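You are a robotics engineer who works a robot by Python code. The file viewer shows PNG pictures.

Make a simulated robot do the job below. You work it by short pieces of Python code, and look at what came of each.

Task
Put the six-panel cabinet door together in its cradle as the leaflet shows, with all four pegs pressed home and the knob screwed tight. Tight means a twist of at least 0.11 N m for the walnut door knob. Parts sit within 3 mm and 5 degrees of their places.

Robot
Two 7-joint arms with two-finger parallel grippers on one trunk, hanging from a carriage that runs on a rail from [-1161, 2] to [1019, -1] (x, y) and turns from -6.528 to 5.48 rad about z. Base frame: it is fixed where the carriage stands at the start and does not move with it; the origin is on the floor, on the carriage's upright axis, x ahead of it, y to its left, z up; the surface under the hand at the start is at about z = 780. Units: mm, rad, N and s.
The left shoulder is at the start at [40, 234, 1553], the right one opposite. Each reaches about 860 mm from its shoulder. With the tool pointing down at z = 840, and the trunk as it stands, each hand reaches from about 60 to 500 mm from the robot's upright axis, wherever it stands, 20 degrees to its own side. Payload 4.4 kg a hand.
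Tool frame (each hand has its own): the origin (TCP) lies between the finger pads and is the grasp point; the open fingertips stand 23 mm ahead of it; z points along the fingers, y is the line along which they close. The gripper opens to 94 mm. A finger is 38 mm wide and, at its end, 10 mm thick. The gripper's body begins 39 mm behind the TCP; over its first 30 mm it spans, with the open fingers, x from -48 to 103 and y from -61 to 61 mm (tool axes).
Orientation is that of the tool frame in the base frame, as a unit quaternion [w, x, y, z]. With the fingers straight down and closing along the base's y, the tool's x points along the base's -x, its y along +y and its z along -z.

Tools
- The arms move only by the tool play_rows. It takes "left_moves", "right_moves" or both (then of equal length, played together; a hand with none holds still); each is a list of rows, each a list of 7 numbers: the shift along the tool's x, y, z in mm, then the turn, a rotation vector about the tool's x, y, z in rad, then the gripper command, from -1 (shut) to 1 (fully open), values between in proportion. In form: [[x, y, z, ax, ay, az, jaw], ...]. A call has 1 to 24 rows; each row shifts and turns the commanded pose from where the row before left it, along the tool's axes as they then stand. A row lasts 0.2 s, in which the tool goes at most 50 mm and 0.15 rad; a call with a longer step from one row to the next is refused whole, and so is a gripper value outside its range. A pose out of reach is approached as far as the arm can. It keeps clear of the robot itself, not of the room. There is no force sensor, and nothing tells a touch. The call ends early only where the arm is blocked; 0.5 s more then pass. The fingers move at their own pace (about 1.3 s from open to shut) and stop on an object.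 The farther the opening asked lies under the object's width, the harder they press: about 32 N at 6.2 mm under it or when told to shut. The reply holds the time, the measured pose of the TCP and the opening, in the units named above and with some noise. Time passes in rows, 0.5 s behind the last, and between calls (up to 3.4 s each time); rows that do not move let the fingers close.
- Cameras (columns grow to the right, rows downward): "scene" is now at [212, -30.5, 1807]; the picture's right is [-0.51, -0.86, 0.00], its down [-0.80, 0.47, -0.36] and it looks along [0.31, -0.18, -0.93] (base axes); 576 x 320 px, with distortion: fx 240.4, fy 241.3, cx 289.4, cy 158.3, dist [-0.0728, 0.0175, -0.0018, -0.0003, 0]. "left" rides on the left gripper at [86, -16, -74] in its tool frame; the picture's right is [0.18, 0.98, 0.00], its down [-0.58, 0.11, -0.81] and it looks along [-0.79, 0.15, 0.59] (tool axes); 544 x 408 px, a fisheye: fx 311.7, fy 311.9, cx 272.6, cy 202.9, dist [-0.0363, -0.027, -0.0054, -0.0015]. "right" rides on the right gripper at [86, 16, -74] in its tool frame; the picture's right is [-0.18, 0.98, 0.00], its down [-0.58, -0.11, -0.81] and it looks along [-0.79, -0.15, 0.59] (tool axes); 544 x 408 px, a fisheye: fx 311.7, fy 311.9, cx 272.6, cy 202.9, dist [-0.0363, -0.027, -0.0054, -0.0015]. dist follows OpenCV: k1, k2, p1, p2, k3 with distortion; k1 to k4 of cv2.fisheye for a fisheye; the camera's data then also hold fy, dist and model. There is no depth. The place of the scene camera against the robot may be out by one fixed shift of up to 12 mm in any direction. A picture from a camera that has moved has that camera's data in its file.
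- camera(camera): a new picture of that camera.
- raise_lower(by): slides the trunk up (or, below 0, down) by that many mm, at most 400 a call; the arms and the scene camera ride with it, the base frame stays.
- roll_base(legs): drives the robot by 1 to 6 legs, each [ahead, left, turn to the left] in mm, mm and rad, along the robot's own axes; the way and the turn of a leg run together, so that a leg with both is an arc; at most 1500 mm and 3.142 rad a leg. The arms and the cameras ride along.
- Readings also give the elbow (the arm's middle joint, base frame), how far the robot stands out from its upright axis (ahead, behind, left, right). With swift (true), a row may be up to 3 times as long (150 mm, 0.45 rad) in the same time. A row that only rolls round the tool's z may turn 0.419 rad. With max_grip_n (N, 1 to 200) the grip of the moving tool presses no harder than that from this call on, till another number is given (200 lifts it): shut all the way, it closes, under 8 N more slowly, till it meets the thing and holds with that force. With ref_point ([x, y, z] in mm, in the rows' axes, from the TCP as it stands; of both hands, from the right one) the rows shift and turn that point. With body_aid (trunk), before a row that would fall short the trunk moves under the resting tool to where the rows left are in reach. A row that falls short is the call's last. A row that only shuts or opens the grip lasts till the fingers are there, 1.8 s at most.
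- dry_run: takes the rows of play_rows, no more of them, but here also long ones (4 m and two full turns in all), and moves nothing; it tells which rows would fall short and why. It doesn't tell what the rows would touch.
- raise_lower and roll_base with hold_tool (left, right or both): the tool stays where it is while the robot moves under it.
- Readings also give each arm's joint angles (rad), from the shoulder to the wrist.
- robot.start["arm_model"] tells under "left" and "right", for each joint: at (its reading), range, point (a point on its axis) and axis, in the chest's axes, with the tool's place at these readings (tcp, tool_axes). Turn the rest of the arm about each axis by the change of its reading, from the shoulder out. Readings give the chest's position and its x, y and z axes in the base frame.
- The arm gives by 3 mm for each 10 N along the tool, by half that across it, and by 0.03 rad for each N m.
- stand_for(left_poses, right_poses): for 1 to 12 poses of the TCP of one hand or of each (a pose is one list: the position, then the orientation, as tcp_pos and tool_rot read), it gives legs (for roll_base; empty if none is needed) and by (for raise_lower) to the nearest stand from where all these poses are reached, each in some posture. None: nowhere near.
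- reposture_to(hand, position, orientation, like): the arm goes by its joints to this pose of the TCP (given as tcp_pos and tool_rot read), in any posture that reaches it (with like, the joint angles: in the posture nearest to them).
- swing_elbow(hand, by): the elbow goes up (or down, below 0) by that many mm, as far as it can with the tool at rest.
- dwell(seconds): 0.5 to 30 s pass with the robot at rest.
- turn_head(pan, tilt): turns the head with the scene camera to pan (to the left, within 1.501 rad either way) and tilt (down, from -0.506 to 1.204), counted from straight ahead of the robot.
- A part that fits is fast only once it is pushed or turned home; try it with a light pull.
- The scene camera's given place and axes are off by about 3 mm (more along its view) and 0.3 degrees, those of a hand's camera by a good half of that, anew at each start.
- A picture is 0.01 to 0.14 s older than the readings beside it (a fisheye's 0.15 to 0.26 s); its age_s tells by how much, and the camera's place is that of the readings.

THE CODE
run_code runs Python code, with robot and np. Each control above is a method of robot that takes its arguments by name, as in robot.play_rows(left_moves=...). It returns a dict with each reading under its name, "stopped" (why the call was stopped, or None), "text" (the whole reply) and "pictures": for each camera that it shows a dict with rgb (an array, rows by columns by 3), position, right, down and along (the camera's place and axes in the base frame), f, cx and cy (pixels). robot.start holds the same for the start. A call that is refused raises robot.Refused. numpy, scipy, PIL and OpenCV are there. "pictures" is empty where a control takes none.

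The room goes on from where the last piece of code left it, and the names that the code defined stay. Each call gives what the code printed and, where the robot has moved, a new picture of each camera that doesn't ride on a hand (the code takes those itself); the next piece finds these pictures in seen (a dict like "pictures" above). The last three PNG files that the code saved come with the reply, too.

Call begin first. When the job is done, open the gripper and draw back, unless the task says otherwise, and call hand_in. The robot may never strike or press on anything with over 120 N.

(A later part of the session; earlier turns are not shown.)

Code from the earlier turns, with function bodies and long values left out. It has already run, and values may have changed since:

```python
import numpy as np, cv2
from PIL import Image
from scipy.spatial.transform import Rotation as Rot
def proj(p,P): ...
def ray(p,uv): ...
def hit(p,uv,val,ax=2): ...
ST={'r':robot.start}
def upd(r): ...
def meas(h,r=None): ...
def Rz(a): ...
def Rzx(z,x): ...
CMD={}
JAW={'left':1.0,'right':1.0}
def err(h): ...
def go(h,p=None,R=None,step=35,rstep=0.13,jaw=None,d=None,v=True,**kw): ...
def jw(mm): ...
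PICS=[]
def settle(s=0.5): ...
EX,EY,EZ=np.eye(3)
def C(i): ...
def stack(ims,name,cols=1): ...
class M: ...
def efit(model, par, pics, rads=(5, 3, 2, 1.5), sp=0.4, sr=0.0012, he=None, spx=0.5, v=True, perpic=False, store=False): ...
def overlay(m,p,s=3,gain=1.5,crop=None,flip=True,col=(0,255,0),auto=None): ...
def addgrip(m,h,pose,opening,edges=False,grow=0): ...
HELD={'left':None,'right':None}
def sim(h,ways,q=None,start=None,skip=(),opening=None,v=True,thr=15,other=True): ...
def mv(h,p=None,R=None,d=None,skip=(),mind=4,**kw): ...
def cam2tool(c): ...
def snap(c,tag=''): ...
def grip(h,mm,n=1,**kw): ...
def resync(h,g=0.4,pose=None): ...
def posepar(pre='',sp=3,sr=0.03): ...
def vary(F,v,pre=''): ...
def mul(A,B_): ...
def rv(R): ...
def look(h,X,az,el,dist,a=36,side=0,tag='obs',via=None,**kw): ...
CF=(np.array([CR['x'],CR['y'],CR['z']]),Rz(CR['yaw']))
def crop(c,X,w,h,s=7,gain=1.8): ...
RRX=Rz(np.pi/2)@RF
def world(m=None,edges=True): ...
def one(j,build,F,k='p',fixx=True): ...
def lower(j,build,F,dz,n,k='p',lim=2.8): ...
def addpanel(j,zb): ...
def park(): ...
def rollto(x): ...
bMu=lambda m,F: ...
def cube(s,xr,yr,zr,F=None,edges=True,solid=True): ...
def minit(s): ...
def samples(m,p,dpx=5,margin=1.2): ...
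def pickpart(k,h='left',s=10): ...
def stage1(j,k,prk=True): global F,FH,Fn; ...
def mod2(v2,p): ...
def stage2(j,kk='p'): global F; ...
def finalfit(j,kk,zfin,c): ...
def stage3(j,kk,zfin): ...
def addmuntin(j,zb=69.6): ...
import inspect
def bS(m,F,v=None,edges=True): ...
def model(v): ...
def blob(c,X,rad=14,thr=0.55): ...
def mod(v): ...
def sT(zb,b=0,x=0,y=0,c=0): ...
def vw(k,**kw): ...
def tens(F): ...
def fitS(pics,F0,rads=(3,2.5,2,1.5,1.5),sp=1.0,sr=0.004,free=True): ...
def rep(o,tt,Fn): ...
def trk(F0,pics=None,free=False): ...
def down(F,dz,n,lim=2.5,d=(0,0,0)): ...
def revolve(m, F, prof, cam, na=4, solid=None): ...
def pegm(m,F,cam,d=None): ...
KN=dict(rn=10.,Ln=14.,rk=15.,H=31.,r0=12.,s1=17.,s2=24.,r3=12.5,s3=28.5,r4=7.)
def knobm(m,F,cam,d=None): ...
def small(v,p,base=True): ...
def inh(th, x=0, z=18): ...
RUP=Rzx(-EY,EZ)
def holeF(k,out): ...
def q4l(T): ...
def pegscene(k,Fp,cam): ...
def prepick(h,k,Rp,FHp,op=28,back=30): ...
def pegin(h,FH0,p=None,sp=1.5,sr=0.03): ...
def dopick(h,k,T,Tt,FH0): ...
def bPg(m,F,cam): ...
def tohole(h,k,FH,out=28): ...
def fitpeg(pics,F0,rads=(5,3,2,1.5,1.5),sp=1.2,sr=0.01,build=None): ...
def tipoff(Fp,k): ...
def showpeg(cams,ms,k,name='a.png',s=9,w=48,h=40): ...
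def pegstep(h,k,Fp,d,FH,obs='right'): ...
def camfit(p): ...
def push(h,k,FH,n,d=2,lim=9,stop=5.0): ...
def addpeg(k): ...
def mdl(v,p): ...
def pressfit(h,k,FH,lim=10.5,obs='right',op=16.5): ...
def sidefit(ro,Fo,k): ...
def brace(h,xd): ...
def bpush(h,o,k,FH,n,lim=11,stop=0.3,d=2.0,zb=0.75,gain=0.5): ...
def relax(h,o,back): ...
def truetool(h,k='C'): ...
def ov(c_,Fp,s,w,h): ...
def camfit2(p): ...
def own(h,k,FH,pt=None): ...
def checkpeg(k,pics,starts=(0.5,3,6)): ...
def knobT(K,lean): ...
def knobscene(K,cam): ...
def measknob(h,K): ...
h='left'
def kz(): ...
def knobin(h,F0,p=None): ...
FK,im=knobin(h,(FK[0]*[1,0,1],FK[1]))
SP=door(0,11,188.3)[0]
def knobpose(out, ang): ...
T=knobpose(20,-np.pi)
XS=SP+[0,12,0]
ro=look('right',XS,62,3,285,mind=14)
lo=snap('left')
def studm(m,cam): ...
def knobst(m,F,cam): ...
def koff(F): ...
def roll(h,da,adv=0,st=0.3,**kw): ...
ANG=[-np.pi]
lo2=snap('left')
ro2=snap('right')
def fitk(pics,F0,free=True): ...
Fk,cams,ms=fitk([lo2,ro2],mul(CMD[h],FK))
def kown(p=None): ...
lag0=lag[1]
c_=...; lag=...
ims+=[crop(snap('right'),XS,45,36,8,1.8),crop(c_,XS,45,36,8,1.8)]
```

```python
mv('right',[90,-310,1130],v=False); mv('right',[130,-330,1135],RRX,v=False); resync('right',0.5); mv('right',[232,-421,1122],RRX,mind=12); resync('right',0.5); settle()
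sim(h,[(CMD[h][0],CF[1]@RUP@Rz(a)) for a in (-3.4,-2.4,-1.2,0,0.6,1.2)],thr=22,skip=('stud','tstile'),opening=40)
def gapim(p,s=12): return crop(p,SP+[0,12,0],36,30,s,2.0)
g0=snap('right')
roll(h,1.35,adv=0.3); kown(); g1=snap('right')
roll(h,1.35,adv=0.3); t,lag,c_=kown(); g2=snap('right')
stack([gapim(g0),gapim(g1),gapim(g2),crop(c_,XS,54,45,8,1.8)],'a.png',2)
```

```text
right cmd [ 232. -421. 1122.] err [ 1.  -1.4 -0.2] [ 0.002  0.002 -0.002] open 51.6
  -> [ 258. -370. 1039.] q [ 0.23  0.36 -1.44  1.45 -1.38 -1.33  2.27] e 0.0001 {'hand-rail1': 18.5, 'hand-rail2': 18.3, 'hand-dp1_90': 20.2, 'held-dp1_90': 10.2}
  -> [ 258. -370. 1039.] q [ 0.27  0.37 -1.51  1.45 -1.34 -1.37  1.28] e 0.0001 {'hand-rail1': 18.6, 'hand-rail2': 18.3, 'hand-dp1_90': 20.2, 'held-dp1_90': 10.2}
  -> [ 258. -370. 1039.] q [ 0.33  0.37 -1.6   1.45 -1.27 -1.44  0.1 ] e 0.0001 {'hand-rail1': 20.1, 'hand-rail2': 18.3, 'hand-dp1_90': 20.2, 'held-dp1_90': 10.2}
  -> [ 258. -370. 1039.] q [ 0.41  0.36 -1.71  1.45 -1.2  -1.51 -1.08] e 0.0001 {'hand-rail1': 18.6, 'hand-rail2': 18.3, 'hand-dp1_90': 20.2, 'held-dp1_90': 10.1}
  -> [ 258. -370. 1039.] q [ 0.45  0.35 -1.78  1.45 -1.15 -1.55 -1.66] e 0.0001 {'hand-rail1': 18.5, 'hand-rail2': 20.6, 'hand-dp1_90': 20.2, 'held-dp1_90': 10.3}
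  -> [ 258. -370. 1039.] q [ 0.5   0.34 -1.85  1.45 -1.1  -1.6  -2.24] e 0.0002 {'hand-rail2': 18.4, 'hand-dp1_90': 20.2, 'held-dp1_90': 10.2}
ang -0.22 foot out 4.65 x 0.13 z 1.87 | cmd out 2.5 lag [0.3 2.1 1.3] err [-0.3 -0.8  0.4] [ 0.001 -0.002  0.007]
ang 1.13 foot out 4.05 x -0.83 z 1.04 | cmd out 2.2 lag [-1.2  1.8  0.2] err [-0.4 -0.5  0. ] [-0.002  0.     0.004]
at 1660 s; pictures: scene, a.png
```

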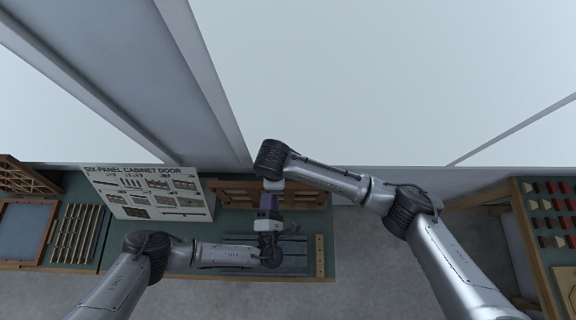

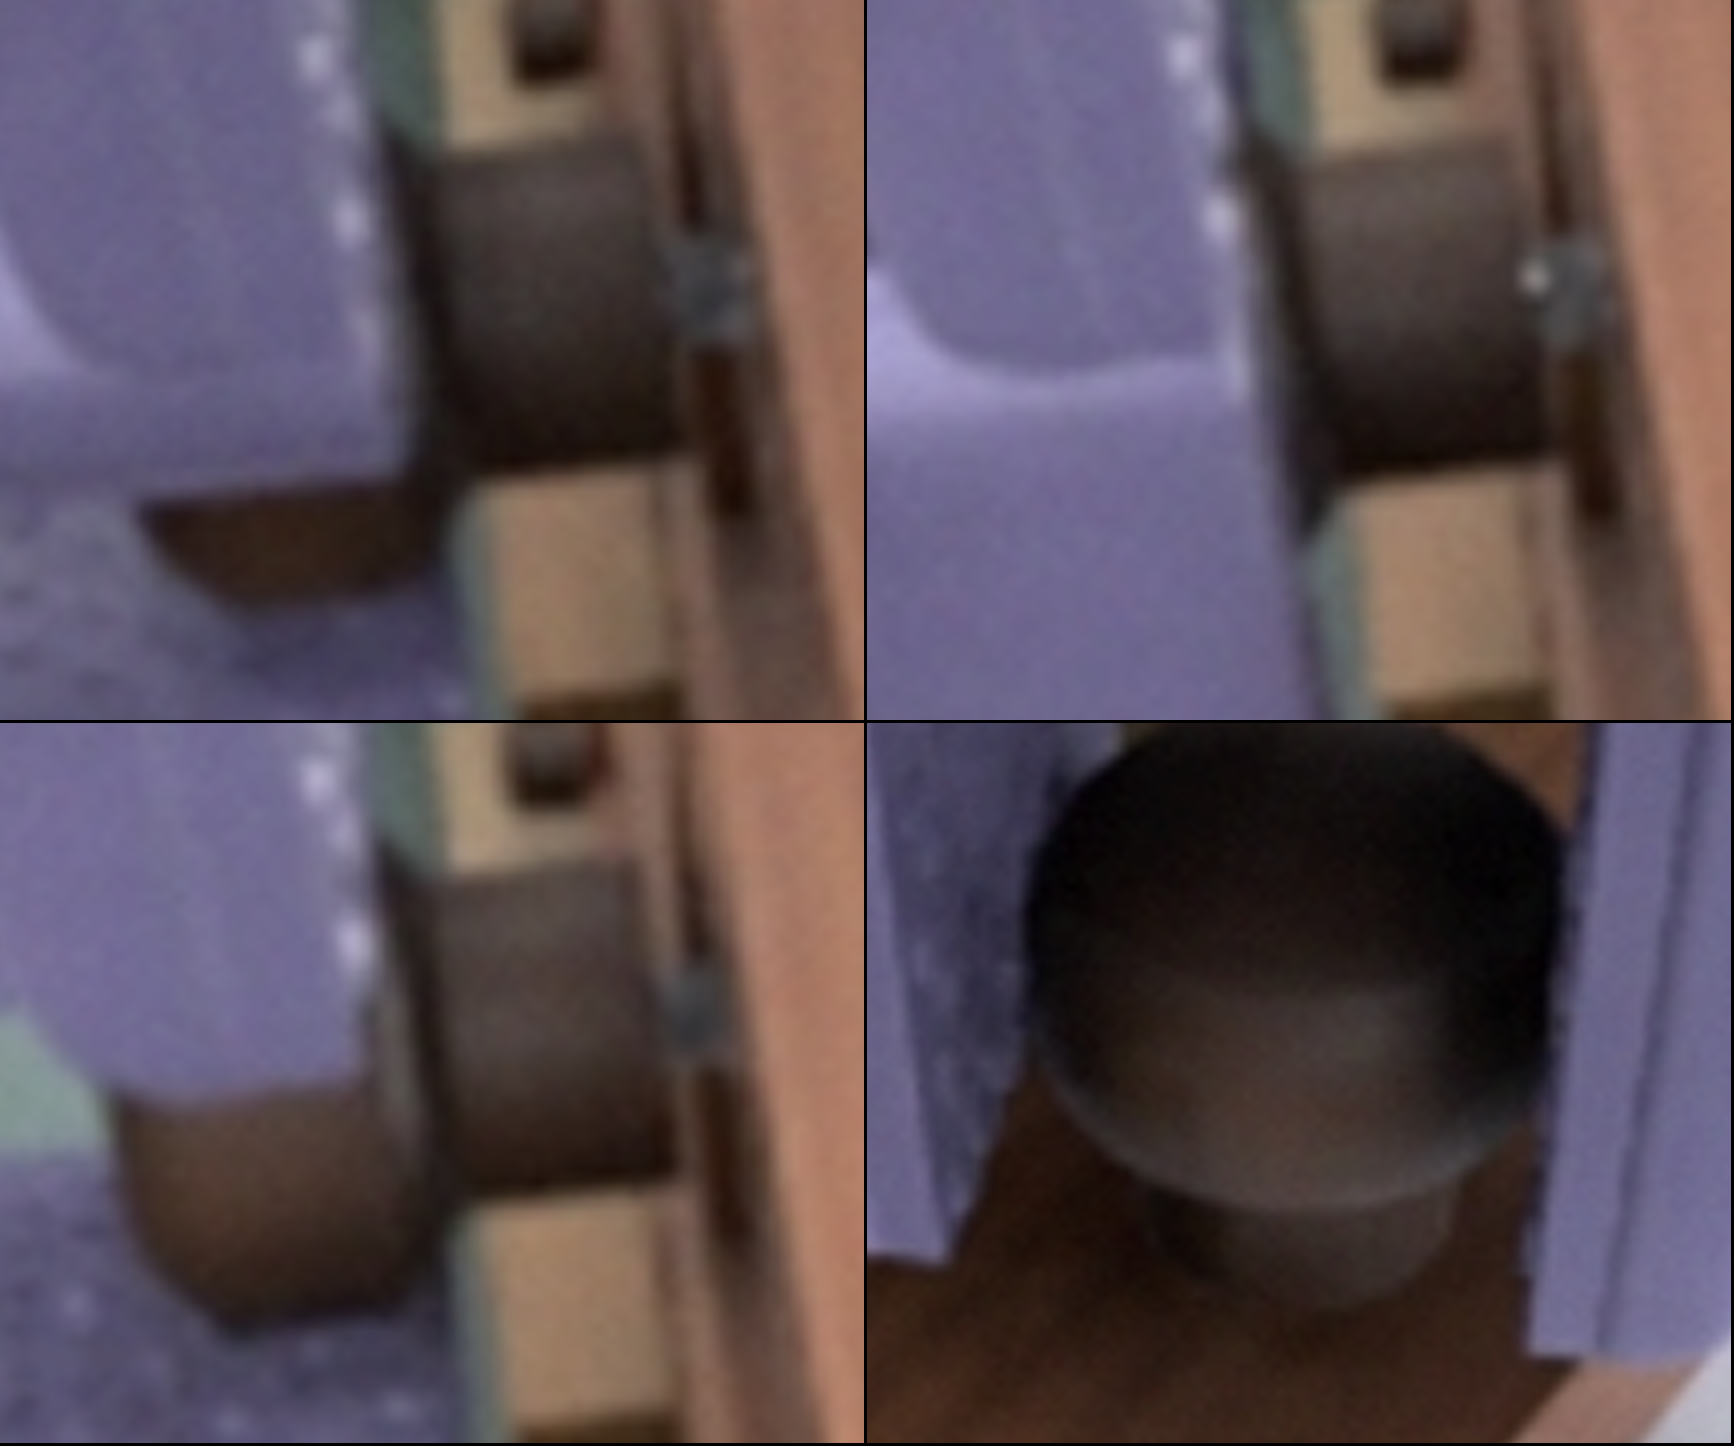

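```python
def stroke(da=4.4,adv=1.2,F=18,shift=0,parts=2):
    if shift: go(h,d=[0,shift,0],step=2,v=False)
    grip(h,38,max_grip_n=F); settle(0.5)
    roll(h,-3.3-ANG[0],st=0.35); settle(0.5); a=snap('right')
    grip(h,32); grip(h,0,n=3); settle(0.5); kown(); ims=[gapim(a,9)]
    for k in range(parts):
        roll(h,da/parts,adv=adv/parts); t,lag,c_=kown(); ims.append(gapim(snap('right'),9))
    return ims
HELD[h]=None
ims=stroke(shift=1.0); stack(ims,'a.png',3)
```

```text
left opening 38.4 err [-0.5 -0.3 -0.2] [-0.002  0.003  0.007]
left opening 31.7 err [-0.5 -0.4 -0.4] [-0.001  0.003  0.004]
left opening 26.8 err [-0.5 -0.4 -0.4] [-0.002  0.004  0.003]
ang -3.30 foot out 2.99 x -0.30 z 0.55 | cmd out 3.2 lag [-0.2 -0.2 -0.3] err [-0.5 -0.4 -0.4] [-0.002  0.002  0.005]
ang -1.10 foot out 2.78 x 0.54 z 1.31 | cmd out 2.6 lag [0.8 0.2 1. ] err [-0.2  0.   0.3] [0.003 0.004 0.   ]
ang 1.10 foot out 0.51 x -1.41 z -1.66 | cmd out 2.0 lag [-1.5 -1.5 -2. ] err [-0.5  0.6  0. ] [ 0.002 -0.001  0.005]
at 1674 s; pictures: scene, a.png
```

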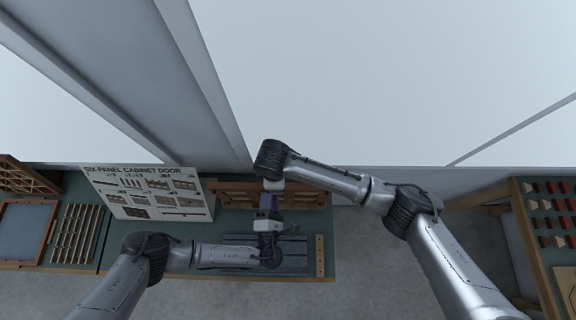

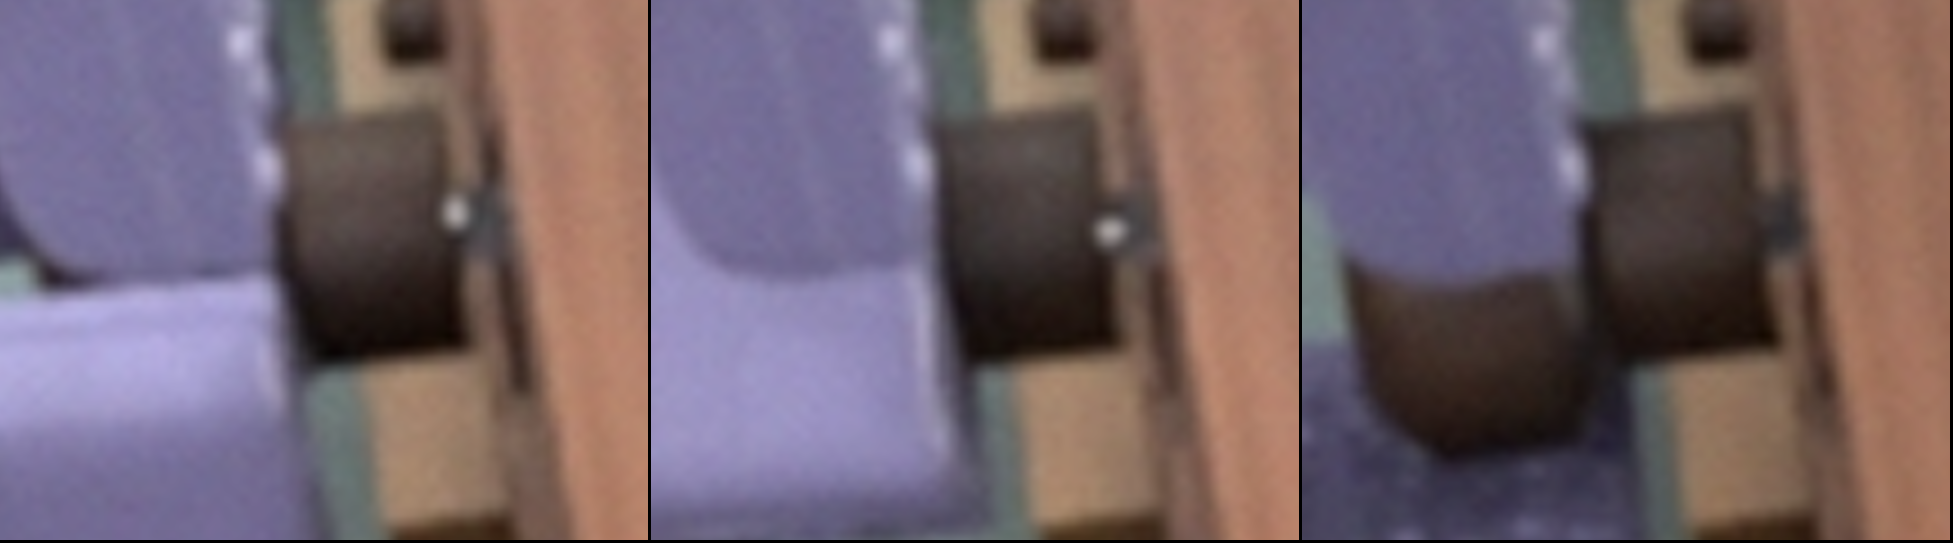

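```python
ims=stroke(shift=0.5,adv=1.0); ims+=stroke(shift=0.0,adv=0.8); stack(ims,'a.png',3)
```

```text
left opening 37.9 err [-0.6  0.6 -0.2] [-0.001 -0.001  0.003]
left opening 32.1 err [ 1.  -1.8 -1. ] [ 0.004 -0.     0.005]
left opening 27.6 err [ 0.7 -1.7 -1. ] [ 0.004 -0.     0.005]
ang -3.30 foot out 2.62 x 0.03 z 0.55 | cmd out 2.5 lag [ 0.1  0.1 -0. ] err [ 0.7 -1.7 -1. ] [ 0.004 -0.     0.005]
ang -1.10 foot out 2.95 x 0.70 z 1.18 | cmd out 2.0 lag [0.7 1.  0.6] err [ 0.6  0.  -0.8] [-0.005 -0.006  0.006]
ang 1.10 foot out 0.73 x -2.04 z -2.13 | cmd out 1.5 lag [-2.1 -0.8 -2.6] err [ 0.6  0.  -0.7] [0.002 0.002 0.002]
left opening 37.5 err [ 0.5  0.3 -0.7] [-0.     0.002  0.006]
left opening 31.4 err [ 0.2  0.4 -0.9] [-0.001 -0.001  0.004]
left opening 27.4 err [ 0.4  0.4 -0.9] [-0.003 -0.001  0.004]
ang -3.30 foot out 3.04 x -0.28 z 0.63 | cmd out 1.5 lag [-0.1  1.5 -0.1] err [ 0.4  0.3 -0.9] [-0.002 -0.002  0.001]
ang -1.10 foot out 2.10 x -1.86 z 0.78 | cmd out 1.1 lag [-1.6  1.   0.4] err [0.1 2.1 0.7] [ 0.001 -0.     0.001]
ang 1.10 foot out 1.23 x -2.34 z -1.89 | cmd out 0.7 lag [-2.5  0.5 -2.4] err [-0.1  3.   0.4] [0.003 0.    0.006]
at 1703 s; pictures: scene, a.png
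```

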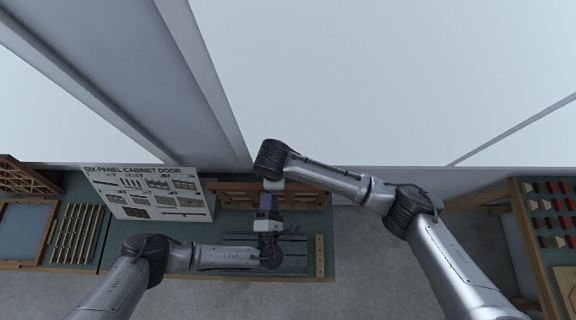

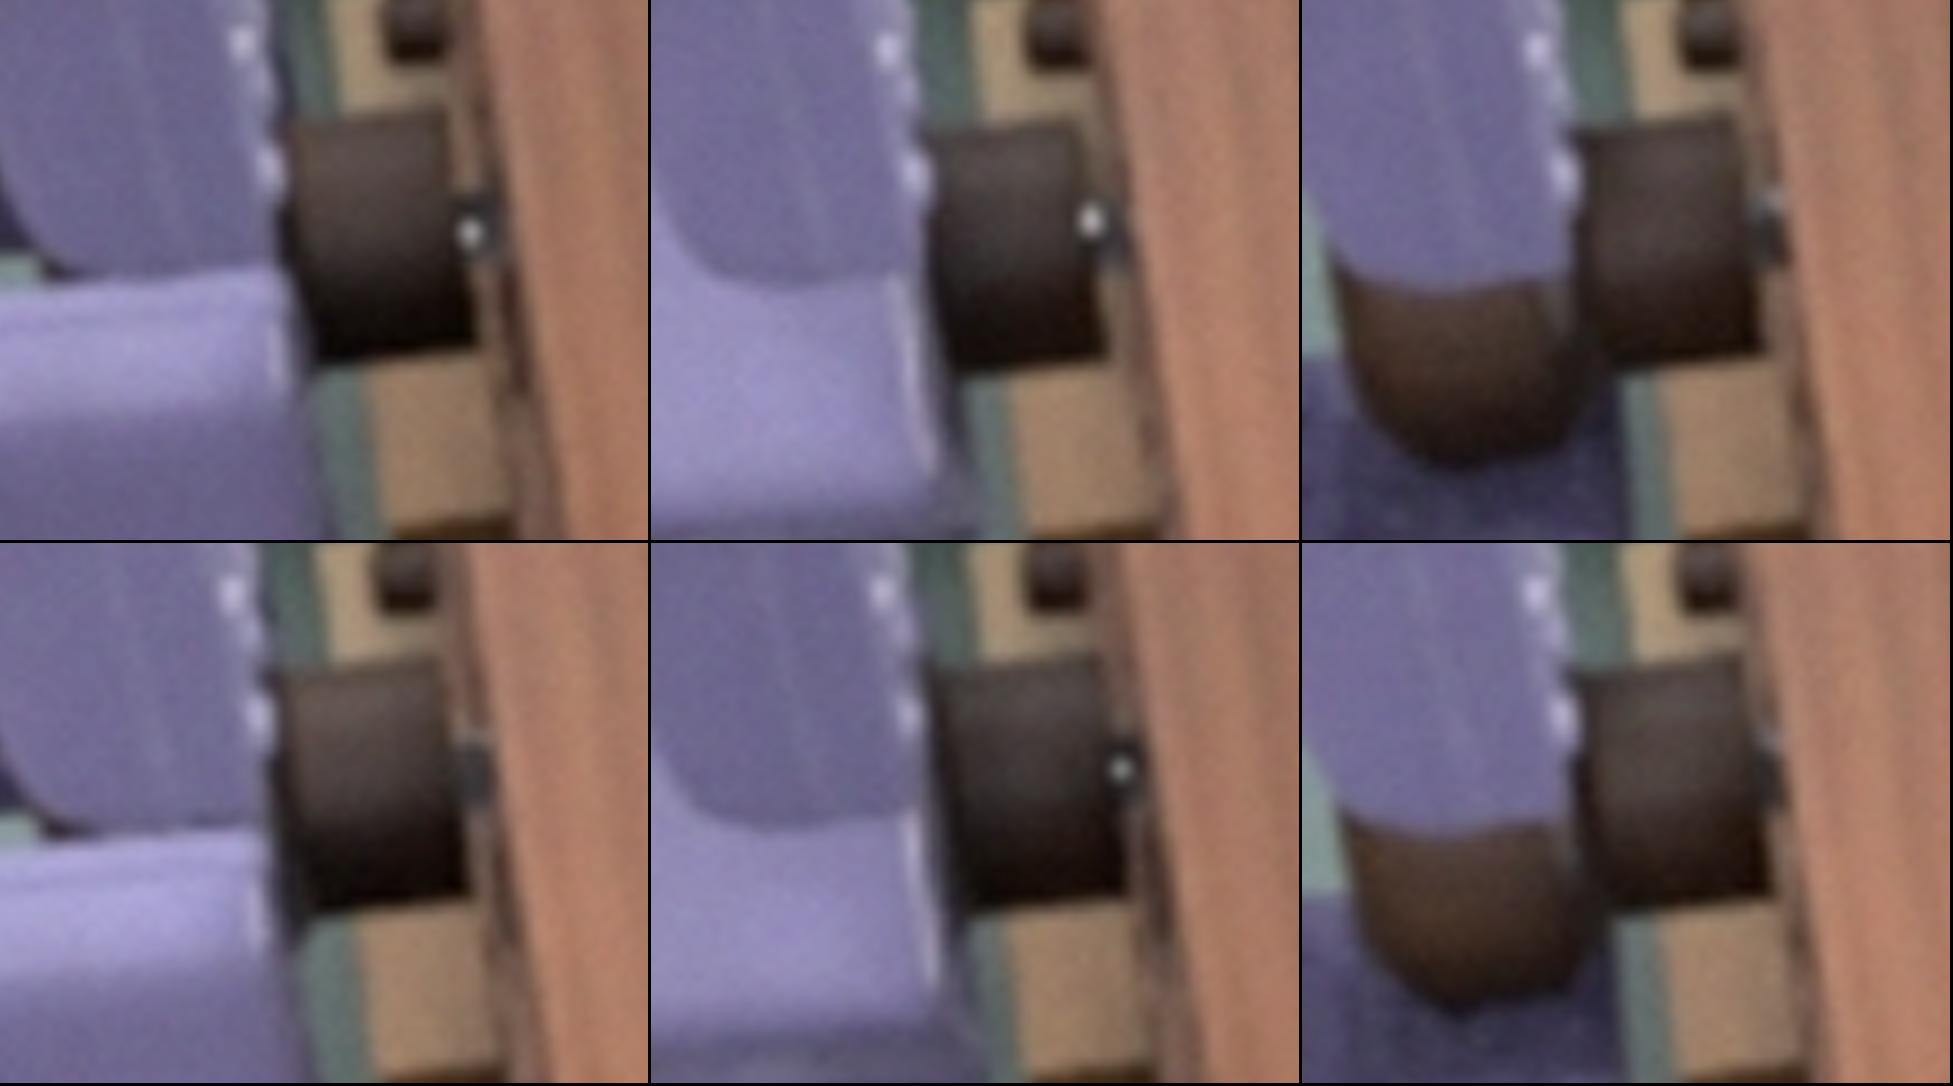

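```python
def avgsnap(c,n=6):
    ps=[snap(c) for i in range(n)]; p=dict(ps[0]); p['rgb']=np.mean([q['rgb'].astype(float) for q in ps],0)
    for q in ps[1:]: PICS[q['id']]={'cam':c}
    return p
GR=[]
def stroke(da=4.4,adv=0.7,F=18,shift=0,turn=True):
    if shift: go(h,d=[0,shift,0],step=2,v=False)
    grip(h,38,max_grip_n=F); settle(0.5)
    roll(h,-1.9-ANG[0],st=0.35); settle(0.6); GR.append((avgsnap('left'),avgsnap('right')))
    if not turn: return
    roll(h,-3.3-ANG[0],st=0.35); grip(h,32); grip(h,0,n=3); settle(0.5)
    for k in range(2): roll(h,da/2,adv=adv/2); print('ang %.2f'%ANG[0],*err(h),ST['r']['left_opening'])
def grain(p,s=5):
    a=p['rgb'][135:225,225:325][::-1,::-1]; return np.ascontiguousarray(cv2.resize(np.clip(a*3.2,0,255).astype(np.uint8),None,fx=s,fy=s,interpolation=cv2.INTER_CUBIC))
for i in range(3): stroke(shift=0.7 if i==0 else 0.2)
stroke(turn=False)
u=proj(C(GR[-1][0]),SP+[0,18,0]); print(u)
stack([gapim(g[1],6.5) for g in GR[-4:]]+[crop(g[0],SP+[0,16,0],47,47,5,3.0) for g in GR[-4:]],'a.png',4)
```

```text
left opening 38.5 err [-0.   3.5 -0.4] [0.003 0.    0.006]
left opening 32.2 err [-0.1  2.6 -1. ] [-0.001  0.003  0.004]
left opening 27.1 err [-0.1  2.6 -1. ] [-0.002  0.002  0.005]
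ang -1.10 [0.6 3.7 0.1] [ 0.    -0.002  0.006] 27.1
ang 1.10 [-0.2  3.4 -0.7] [ 0.    -0.004  0.002] 27.1
left opening 37.9 err [ 0.9  3.3 -0.1] [ 0.    -0.004  0.002]
left opening 33.3 err [0.2 4.6 0.3] [-0.003 -0.005  0.004]
left opening 27.4 err [-0.   4.6  0.5] [ 0.002 -0.004  0.003]
ang -1.10 [-0.2  4.5  0.8] [ 0.003 -0.004  0.006] 27.4
ang 1.10 [-0.1  4.8  0.4] [ 0.001 -0.003  0.004] 27.4
left opening 37.6 err [-0.1  4.6  0.3] [ 0.    -0.001  0.002]
left opening 31.4 err [-0.1  5.2  0.5] [-0.002 -0.002  0.005]
left opening 26.9 err [-0.1  5.3  0.5] [-0.002 -0.002  0.005]
ang -1.10 [-0.   3.5 -0.4] [0.003 0.001 0.006] 27.5
ang 1.10 [ 0.1  5.7 -0.6] [ 0.003 -0.002  0.006] 27.5
left opening 38.7 err [-0.   5.7 -0.6] [ 0.004 -0.003  0.006]
[268.93044022 142.95421652]
at 1754 s; pictures: scene, a.png
```

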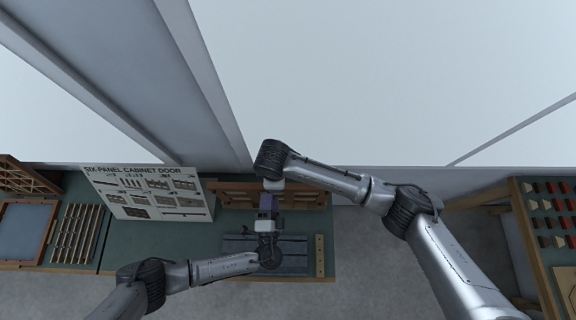

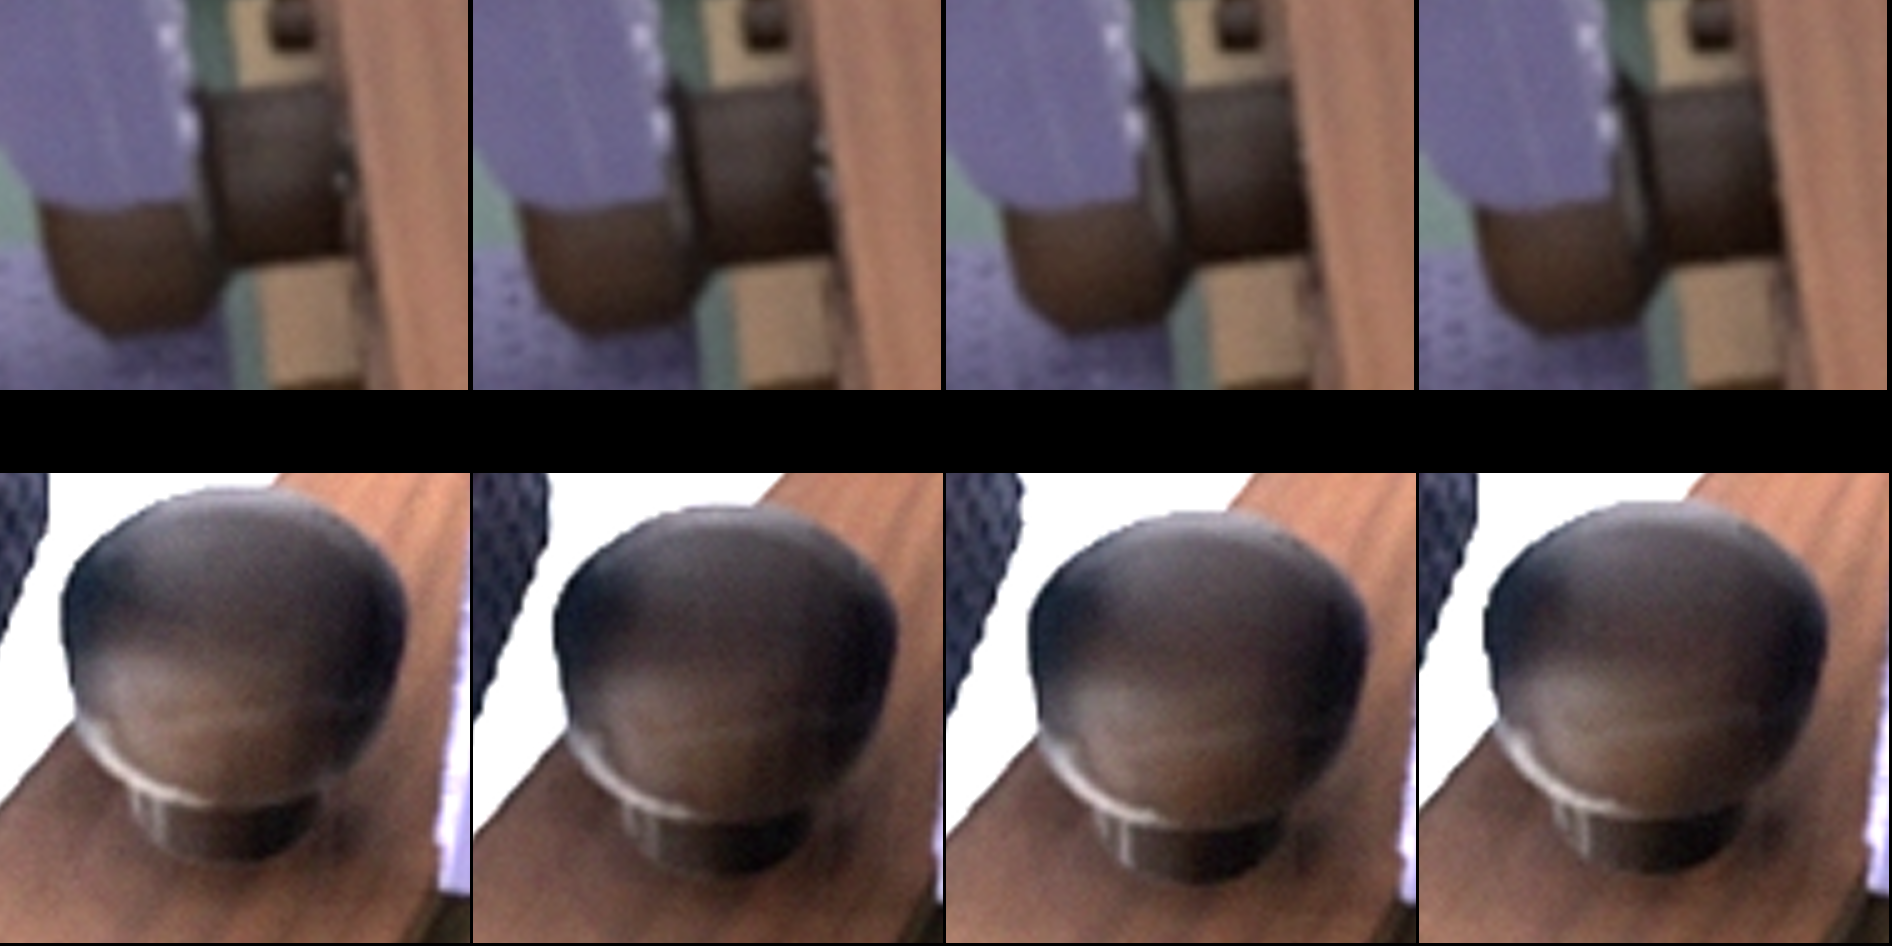

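```python
t,lag,c_=kown(); resync(h,1.0); t,lag,c_=kown()
def unwrap(p,s0=15.0,s1=27.5):
    # knob surface as seen by the camera, unrolled: angle across, height down
    q=dict(p); q['rgb']=np.clip(p['rgb'],0,255).astype(np.uint8); c_=C(q); cam=c_['position']; K=(SP,CF[1]@Rzx(EY,EZ))
    v,cams,ms=efit(lambda v:knobm(M(),(K[0]+[v['x'],v['y'],v['z']],K[1]),cam),dict(x=(0,1),y=(0,1),z=(0,1)),[q],rads=(6,4,3,2,1.5,1.5),sp=1e-3,sr=1e-6,v=False)
    K=(K[0]+[v['x'],v['y'],v['z']],K[1]); cl=K[1].T@(cam-K[0]); ph=np.arctan2(cl[1],cl[0])
    prof=np.array([(KN['s1'],KN['rk']),(KN['s2'],KN['rk']),(KN['s3'],KN['r3']),(KN['H'],KN['r4']),(KN['H']+0.3,0.5)]); L=np.r_[0,np.cumsum(np.hypot(*np.diff(prof,axis=0).T))]
    l=np.arange(0,L[-1],0.3); s=np.interp(l,L,prof[:,0]); r=np.interp(l,L,prof[:,1]); a=ph+np.linspace(-1.15,1.15,110)
    P=np.stack([r[:,None]*np.cos(a),r[:,None]*np.sin(a),s[:,None]+0*a],-1)@K[1].T+K[0]; uv=proj(cams[0],P.reshape(-1,3)).reshape(*P.shape[:2],2).astype(np.float32)
    g=cv2.remap(p['rgb'][...,0].astype(np.float32),uv[...,0],uv[...,1],cv2.INTER_LINEAR); g=np.log(g+3); return cv2.GaussianBlur(g,(0,0),1.2)-cv2.GaussianBlur(g,(0,0),7)
U=[unwrap(g[0]) for g in GR]
def ushow(U): return [np.dstack([cv2.resize(np.clip(128+u*1500,0,255).astype(np.uint8),None,fx=4,fy=4)]*3) for u in U]
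print(np.round(np.corrcoef([u[3:-8,10:-10].ravel() for u in U]),2))
stack(ushow(U)+ushow([U[i+1]-U[i] for i in range(len(U)-1)]),'a.png',4)
```

```text
ang -1.90 foot out 4.08 x 0.51 z 0.40 | cmd out -0.3 lag [ 0.8  4.4 -0.1] err [-0.3  5.1 -1.3] [-0.001 -0.005  0.001]
ang -1.90 foot out 4.08 x 0.51 z 0.39 | cmd out 4.8 lag [ 1.1 -0.8  1.2] err [0. 0. 0.] [-0. -0.  0.]
[[1.   0.87 0.83 0.84]
 [0.87 1.   0.83 0.87]
 [0.83 0.83 1.   0.94]
 [0.84 0.87 0.94 1.  ]]
at 1754 s; pictures: a.png
```

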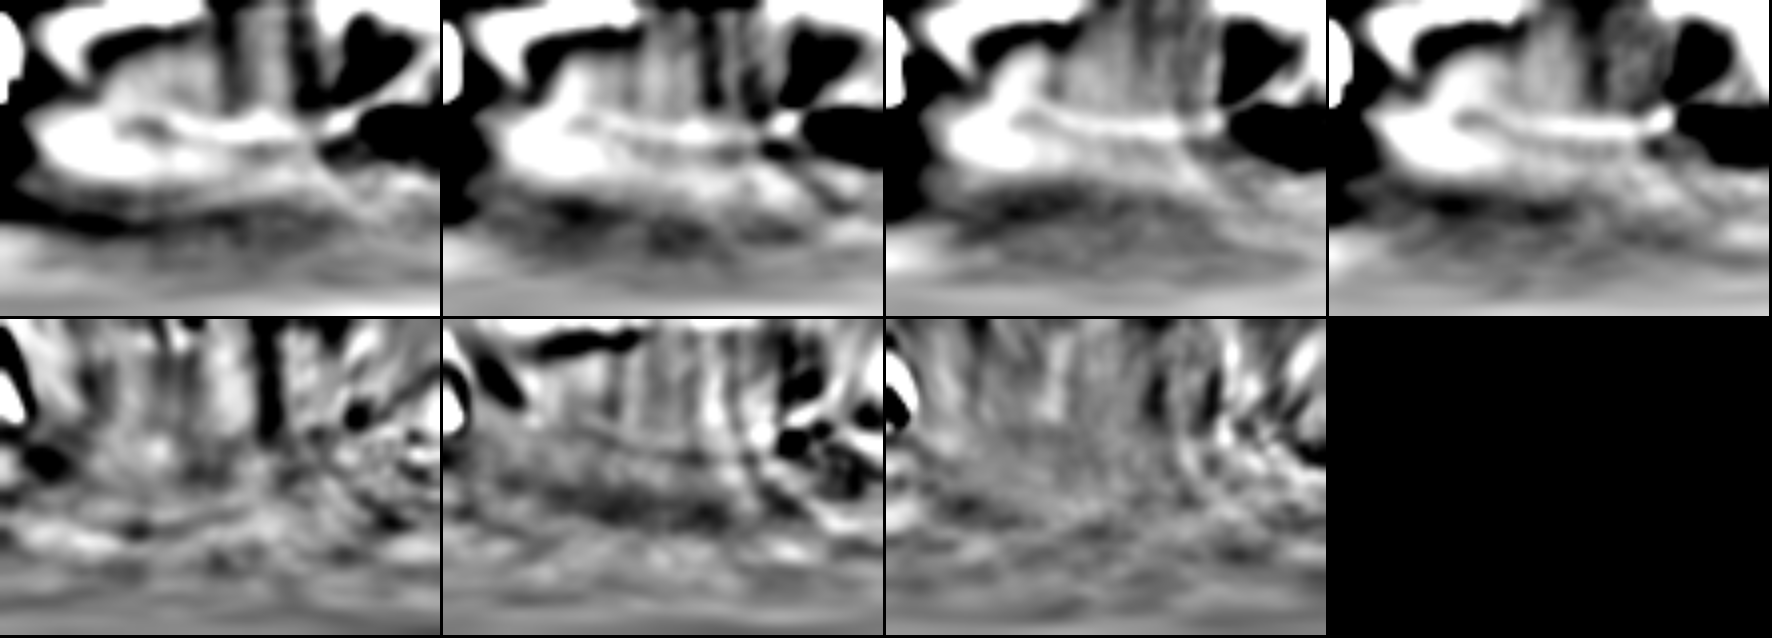

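```python
def centre():
    p=snap(h); c_,m_=camfit(p); Tt=cam2tool(c_); t=CF[1].T@(mul(Tt,FK)[0]-SP); print('hand: out %.2f x %.2f z %.2f'%(t[1],t[0],t[2])); return t
go(h,d=[0,-4.0,0],step=2,v=False); settle(); centre()
n0=len(GR)
stroke(adv=0.4); resync(h,0.5); stroke(adv=0.2); resync(h,0.5); stroke(turn=False); centre()
U=[unwrap(g[0]) for g in GR[n0:]]
def stripes(U): return np.array([u[4:24,35:85].mean(0) for u in U])
print(np.round(np.corrcoef([u[3:-8,10:-10].ravel() for u in U]),2)); S_=stripes(U); print('stripe diff rms',np.round(np.sqrt((np.diff(S_,axis=0)**2).mean(1)),4))
stack(ushow(U)+ushow([U[i+1]-U[i] for i in range(len(U)-1)])+[gapim(GR[-1][1],5.3)],'a.png',3)
```

```text
hand: out 0.31 x 0.53 z 0.45
left opening 38.7 err [ 0.6 -1.1  1.5] [-0. -0.  0.]
Traceback (most recent call last):
  File "code185", line 5, in <module>
    stroke(adv=0.4); resync(h,0.5); stroke(adv=0.2); resync(h,0.5); stroke(turn=False); centre()
    ~~~~~~^^^^^^^^^
  File "code183", line 9, in stroke
    roll(h,-1.9-ANG[0],st=0.35); settle(0.6); GR.append((avgsnap('left'),avgsnap('right')))
    ~~~~^^^^^^^^^^^^^^^^^^^^^^^
  File "code178", line 4, in roll
    rows=[[0,0,0,0,0,da/n,JAW[h]]]*n
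                     ~~^~
ZeroDivisionError: float division by zero
at 1756 s; pictures: scene
```

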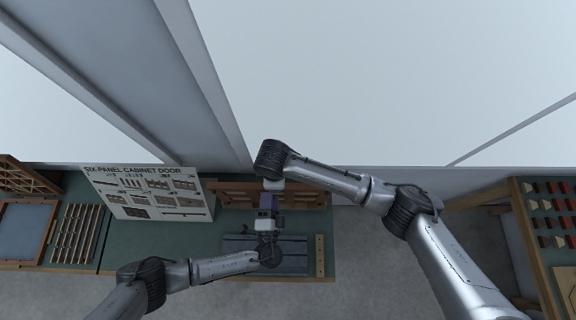

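```python
roll0=roll
def roll(h,da,**kw):
    if abs(da)>1e-4: roll0(h,da,**kw)
n0=len(GR)
stroke(adv=0.4); resync(h,0.5); stroke(adv=0.2); resync(h,0.5); stroke(turn=False); centre()
U=[unwrap(g[0]) for g in GR[n0:]]
def stripes(U): return np.array([u[4:24,35:85].mean(0) for u in U])
print(np.round(np.corrcoef([u[3:-8,10:-10].ravel() for u in U]),2)); S_=stripes(U); print('stripe diff rms',np.round(np.sqrt((np.diff(S_,axis=0)**2).mean(1)),4))
stack(ushow(U)+ushow([U[i+1]-U[i] for i in range(len(U)-1)])+[gapim(GR[-1][1],5.3)],'a.png',3)
```

```text
left opening 38.7 err [ 0.7 -1.1  1.4] [-0. -0.  0.]
left opening 31.7 err [ 0.3 -0.8  1.7] [ 0.002  0.002 -0.001]
left opening 27.5 err [ 0.6 -0.9  1.6] [ 0.002  0.002 -0.001]
ang -1.10 [ 0.8 -1.3  1.8] [0.005 0.002 0.004] 27.5
ang 1.10 [ 1.3 -0.6  0.1] [-0.001  0.008  0.006] 27.6
left opening 37.5 err [ 0.6 -0.4  0. ] [-0.    -0.006  0.005]
left opening 31.6 err [-0.3  0.8  0.4] [ 0.005 -0.004  0.001]
left opening 27.2 err [-0.2  0.8  0.3] [ 0.005 -0.006 -0.001]
ang -1.10 [-0.2  0.3  0.8] [ 0.005 -0.004 -0.004] 27.2
ang 1.10 [ 0.5 -0.   1.3] [ 0.004 -0.001 -0.001] 27.5
left opening 37.5 err [0.3 0.1 0.7] [ 0.004 -0.002  0.001]
hand: out 0.17 x 1.21 z 0.10
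[[1.   0.88 0.78]
 [0.88 1.   0.58]
 [0.78 0.58 1.  ]]
stripe diff rms [0.0135 0.0328]
at 1787 s; pictures: scene, a.png
```

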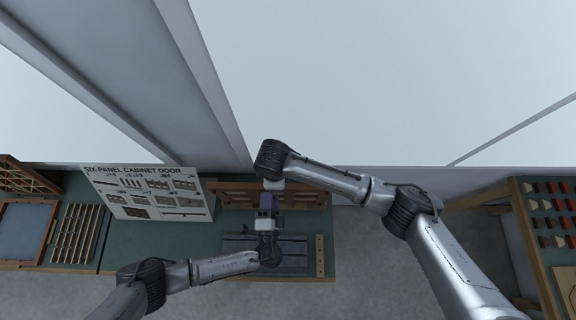

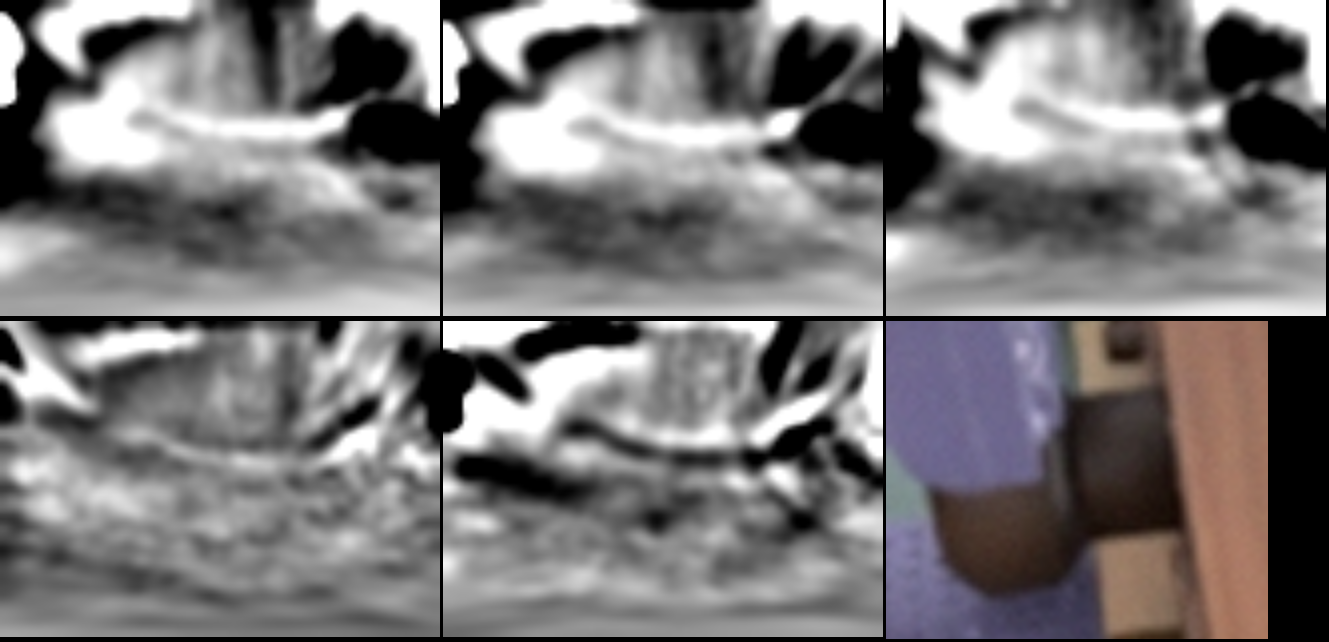

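```python
def camroll():
    p=snap(h); v_,cams,ms=efit(lambda v_,p:world(),dict(dummy=(0,1)),[p],rads=(6,4,3,2,1.5,1.5),sp=2.0,sr=0.02,perpic=True,v=False); R=cam2tool(cams[0])[1]
    return rv(CMD[h][1].T@R)[2], rv(CMD[h][1].T@meas(h)[1])[2]
roll(h,-0.3-ANG[0],st=0.35); res={'open':[],'shut':[]}
for k in range(4):
    for mode in ('open','shut'):
        upd(robot.play_rows(left_moves=[[0,0,0,0,0,0,jw(36)]])); JAW[h]=jw(36); roll(h,-0.45,st=0.15)
        if mode=='shut': JAW[h]=jw(0); upd(robot.play_rows(left_moves=[[0,0,0,0,0,0,JAW[h]]]*3,max_grip_n=18))
        roll(h,0.45,st=0.075); a=camroll(); res[mode].append(a); print(mode,np.round(a,4),ST['r']['left_opening'])
d=np.mean(res['open'],0)-np.mean(res['shut'],0); print('wind-up camera/reading',np.round(d,4),'twist N m',np.round(d/0.03,2))
```

```text
open [0.0048 0.0043] 35.9
shut [-0.0011  0.0023] 26.7
open [-0.017   0.0082] 35.9
shut [-0.0187 -0.0008] 27.0
open [-0.0019  0.0082] 36.0
shut [-0.0264 -0.0008] 27.1
open [-0.0202  0.0102] 36.0
shut [0.0008 0.0062] 27.1
wind-up camera/reading [0.0028 0.006 ] twist N m [0.09 0.2 ]
at 1821 s; pictures: scene
```

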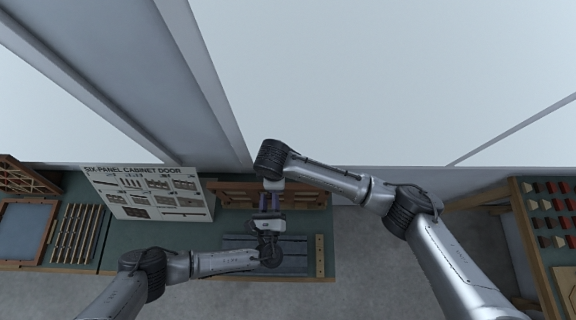

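```python
from scipy.optimize import least_squares
L8=[p for p in PICS if p.get('cam')=='left' and 'rgb' in p][-8:]
def relroll(ref,others):
    c0=C(ref); g0=cv2.cvtColor(ref['rgb'],cv2.COLOR_RGB2GRAY)
    hp=lambda g:np.clip(128+90*(np.log(cv2.GaussianBlur(g.astype(np.float32),(0,0),0.8)+5)-np.log(cv2.GaussianBlur(g.astype(np.float32),(0,0),6)+5))*2,0,255).astype(np.uint8)
    mk=np.zeros(g0.shape,np.uint8); mk[10:240,20:524]=255; mk[95:,195:345]=0; mk[200:,110:430]=0
    pts=cv2.goodFeaturesToTrack(hp(g0),300,0.03,7,mask=mk); X=[];keep=[]
    for i,u in enumerate(pts[:,0]):
        a=hit(c0,u,SP[1],1); t=(a-c0['position'])@ray(c0,u)
        if t>0 and 54<a[0]<461 and 811<a[2]<1059: X.append(a); keep.append(i)
        else:
            a=hit(c0,u,781,2)
            if (a-c0['position'])@ray(c0,u)>0 and -550<a[1]<-100 and 20<a[0]<900: X.append(a); keep.append(i)
    X=np.array(X); pts=pts[keep]; out=[]
    for p in others:
        q,st,er=cv2.calcOpticalFlowPyrLK(hp(g0),hp(cv2.cvtColor(p['rgb'],cv2.COLOR_RGB2GRAY)),pts,None,winSize=(17,17),maxLevel=2); ok=st[:,0]>0
        def f(x):
            c=dict(c0); R=Rot.from_rotvec(x[3:]).as_matrix(); c['position']=c0['position']+x[:3]
            for k in ('right','down','along'): c[k]=R@c0[k]
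            return np.r_[(proj(c,X[ok])-q[ok,0]).ravel()/0.2,x[:3]/2]
        s=least_squares(f,np.zeros(6),loss='cauchy'); out.append(-s.x[4])
    return np.array(out),len(X)
o,n=relroll(L8[0],L8); print(n,np.round(o,4)); d=o[0::2]-o[1::2]; print('wind-up',np.round(d,4),'twist',np.round(d/0.03,2))
Image.fromarray(cv2.resize(np.clip(L8[-1]['rgb']*1.5,0,255).astype(np.uint8)[::-1,::-1],None,fx=2,fy=2)).save('a.png')
```

```text
31 [ 0.     -0.0047 -0.0211 -0.0214 -0.0053 -0.0291 -0.0239 -0.0015]
wind-up [ 0.0047  0.0003  0.0238 -0.0224] twist [ 0.16  0.01  0.79 -0.75]
at 1821 s; pictures: a.png
```

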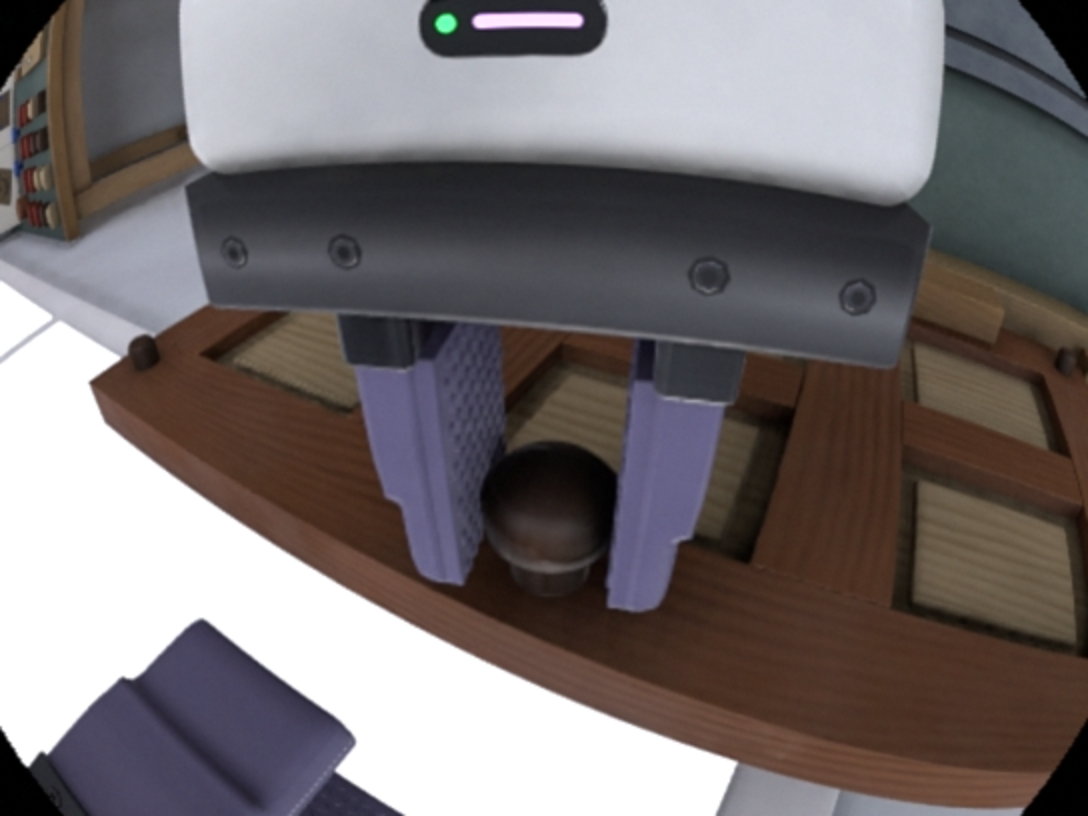

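```python
def windup(F,n=4):
    ps=[]; rd=[]
    for k in range(n):
        for mode in ('open','shut'):
            JAW[h]=jw(36); upd(robot.play_rows(left_moves=[[0,0,0,0,0,0,JAW[h]]])); roll(h,-0.45,st=0.15)
            if mode=='shut': JAW[h]=jw(0); upd(robot.play_rows(left_moves=[[0,0,0,0,0,0,JAW[h]]]*3,max_grip_n=F))
            roll(h,0.45,st=0.075); a=rv(CMD[h][1].T@meas(h)[1])[2]; settle(0.5); ps.append(snap(h)); rd.append((a,rv(CMD[h][1].T@meas(h)[1])[2]))
    o,nf=relroll(ps[0],ps); rd=np.array(rd); d=o[0::2]-o[1::2]
    print('F',F,'camera',np.round(o,4),'\n wind-up',np.round(d,4),'twist %.2f'%(d.mean()/0.03),'| readings at once / later: twist',np.round((rd[0::2]-rd[1::2]).mean(0)/0.03,2),np.round(rd[:,0],3))
windup(18)
```

```text
F 18 camera [-0.     -0.0007 -0.0004 -0.0002 -0.0011  0.0009  0.001  -0.0016] 
 wind-up [ 0.0007 -0.0002 -0.002   0.0026] twist 0.01 | readings at once / later: twist [ 0.08 -0.03] [0.008 0.005 0.01  0.009 0.009 0.007 0.008 0.005]
at 1856 s; pictures: scene
```

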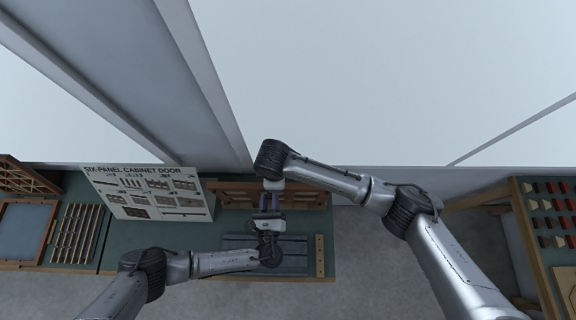

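```python
L8=[p for p in PICS if p.get('cam')=='left' and 'rgb' in p][-8:]
def asf(p): q=dict(p); q['rgb']=p['rgb'].astype(float); return q
U=[unwrap(asf(p)) for p in L8[0::2]]
print(np.round(np.corrcoef([u[3:-8,10:-10].ravel() for u in U]),2))
stack([crop(p,SP+[0,16,0],45,45,5,3.5) for p in L8[0::2]]+ushow(U),'a.png',4)
```

```text
[[1.   0.95 0.95 0.95]
 [0.95 1.   0.95 0.96]
 [0.95 0.95 1.   0.96]
 [0.95 0.96 0.96 1.  ]]
at 1856 s; pictures: a.png
```

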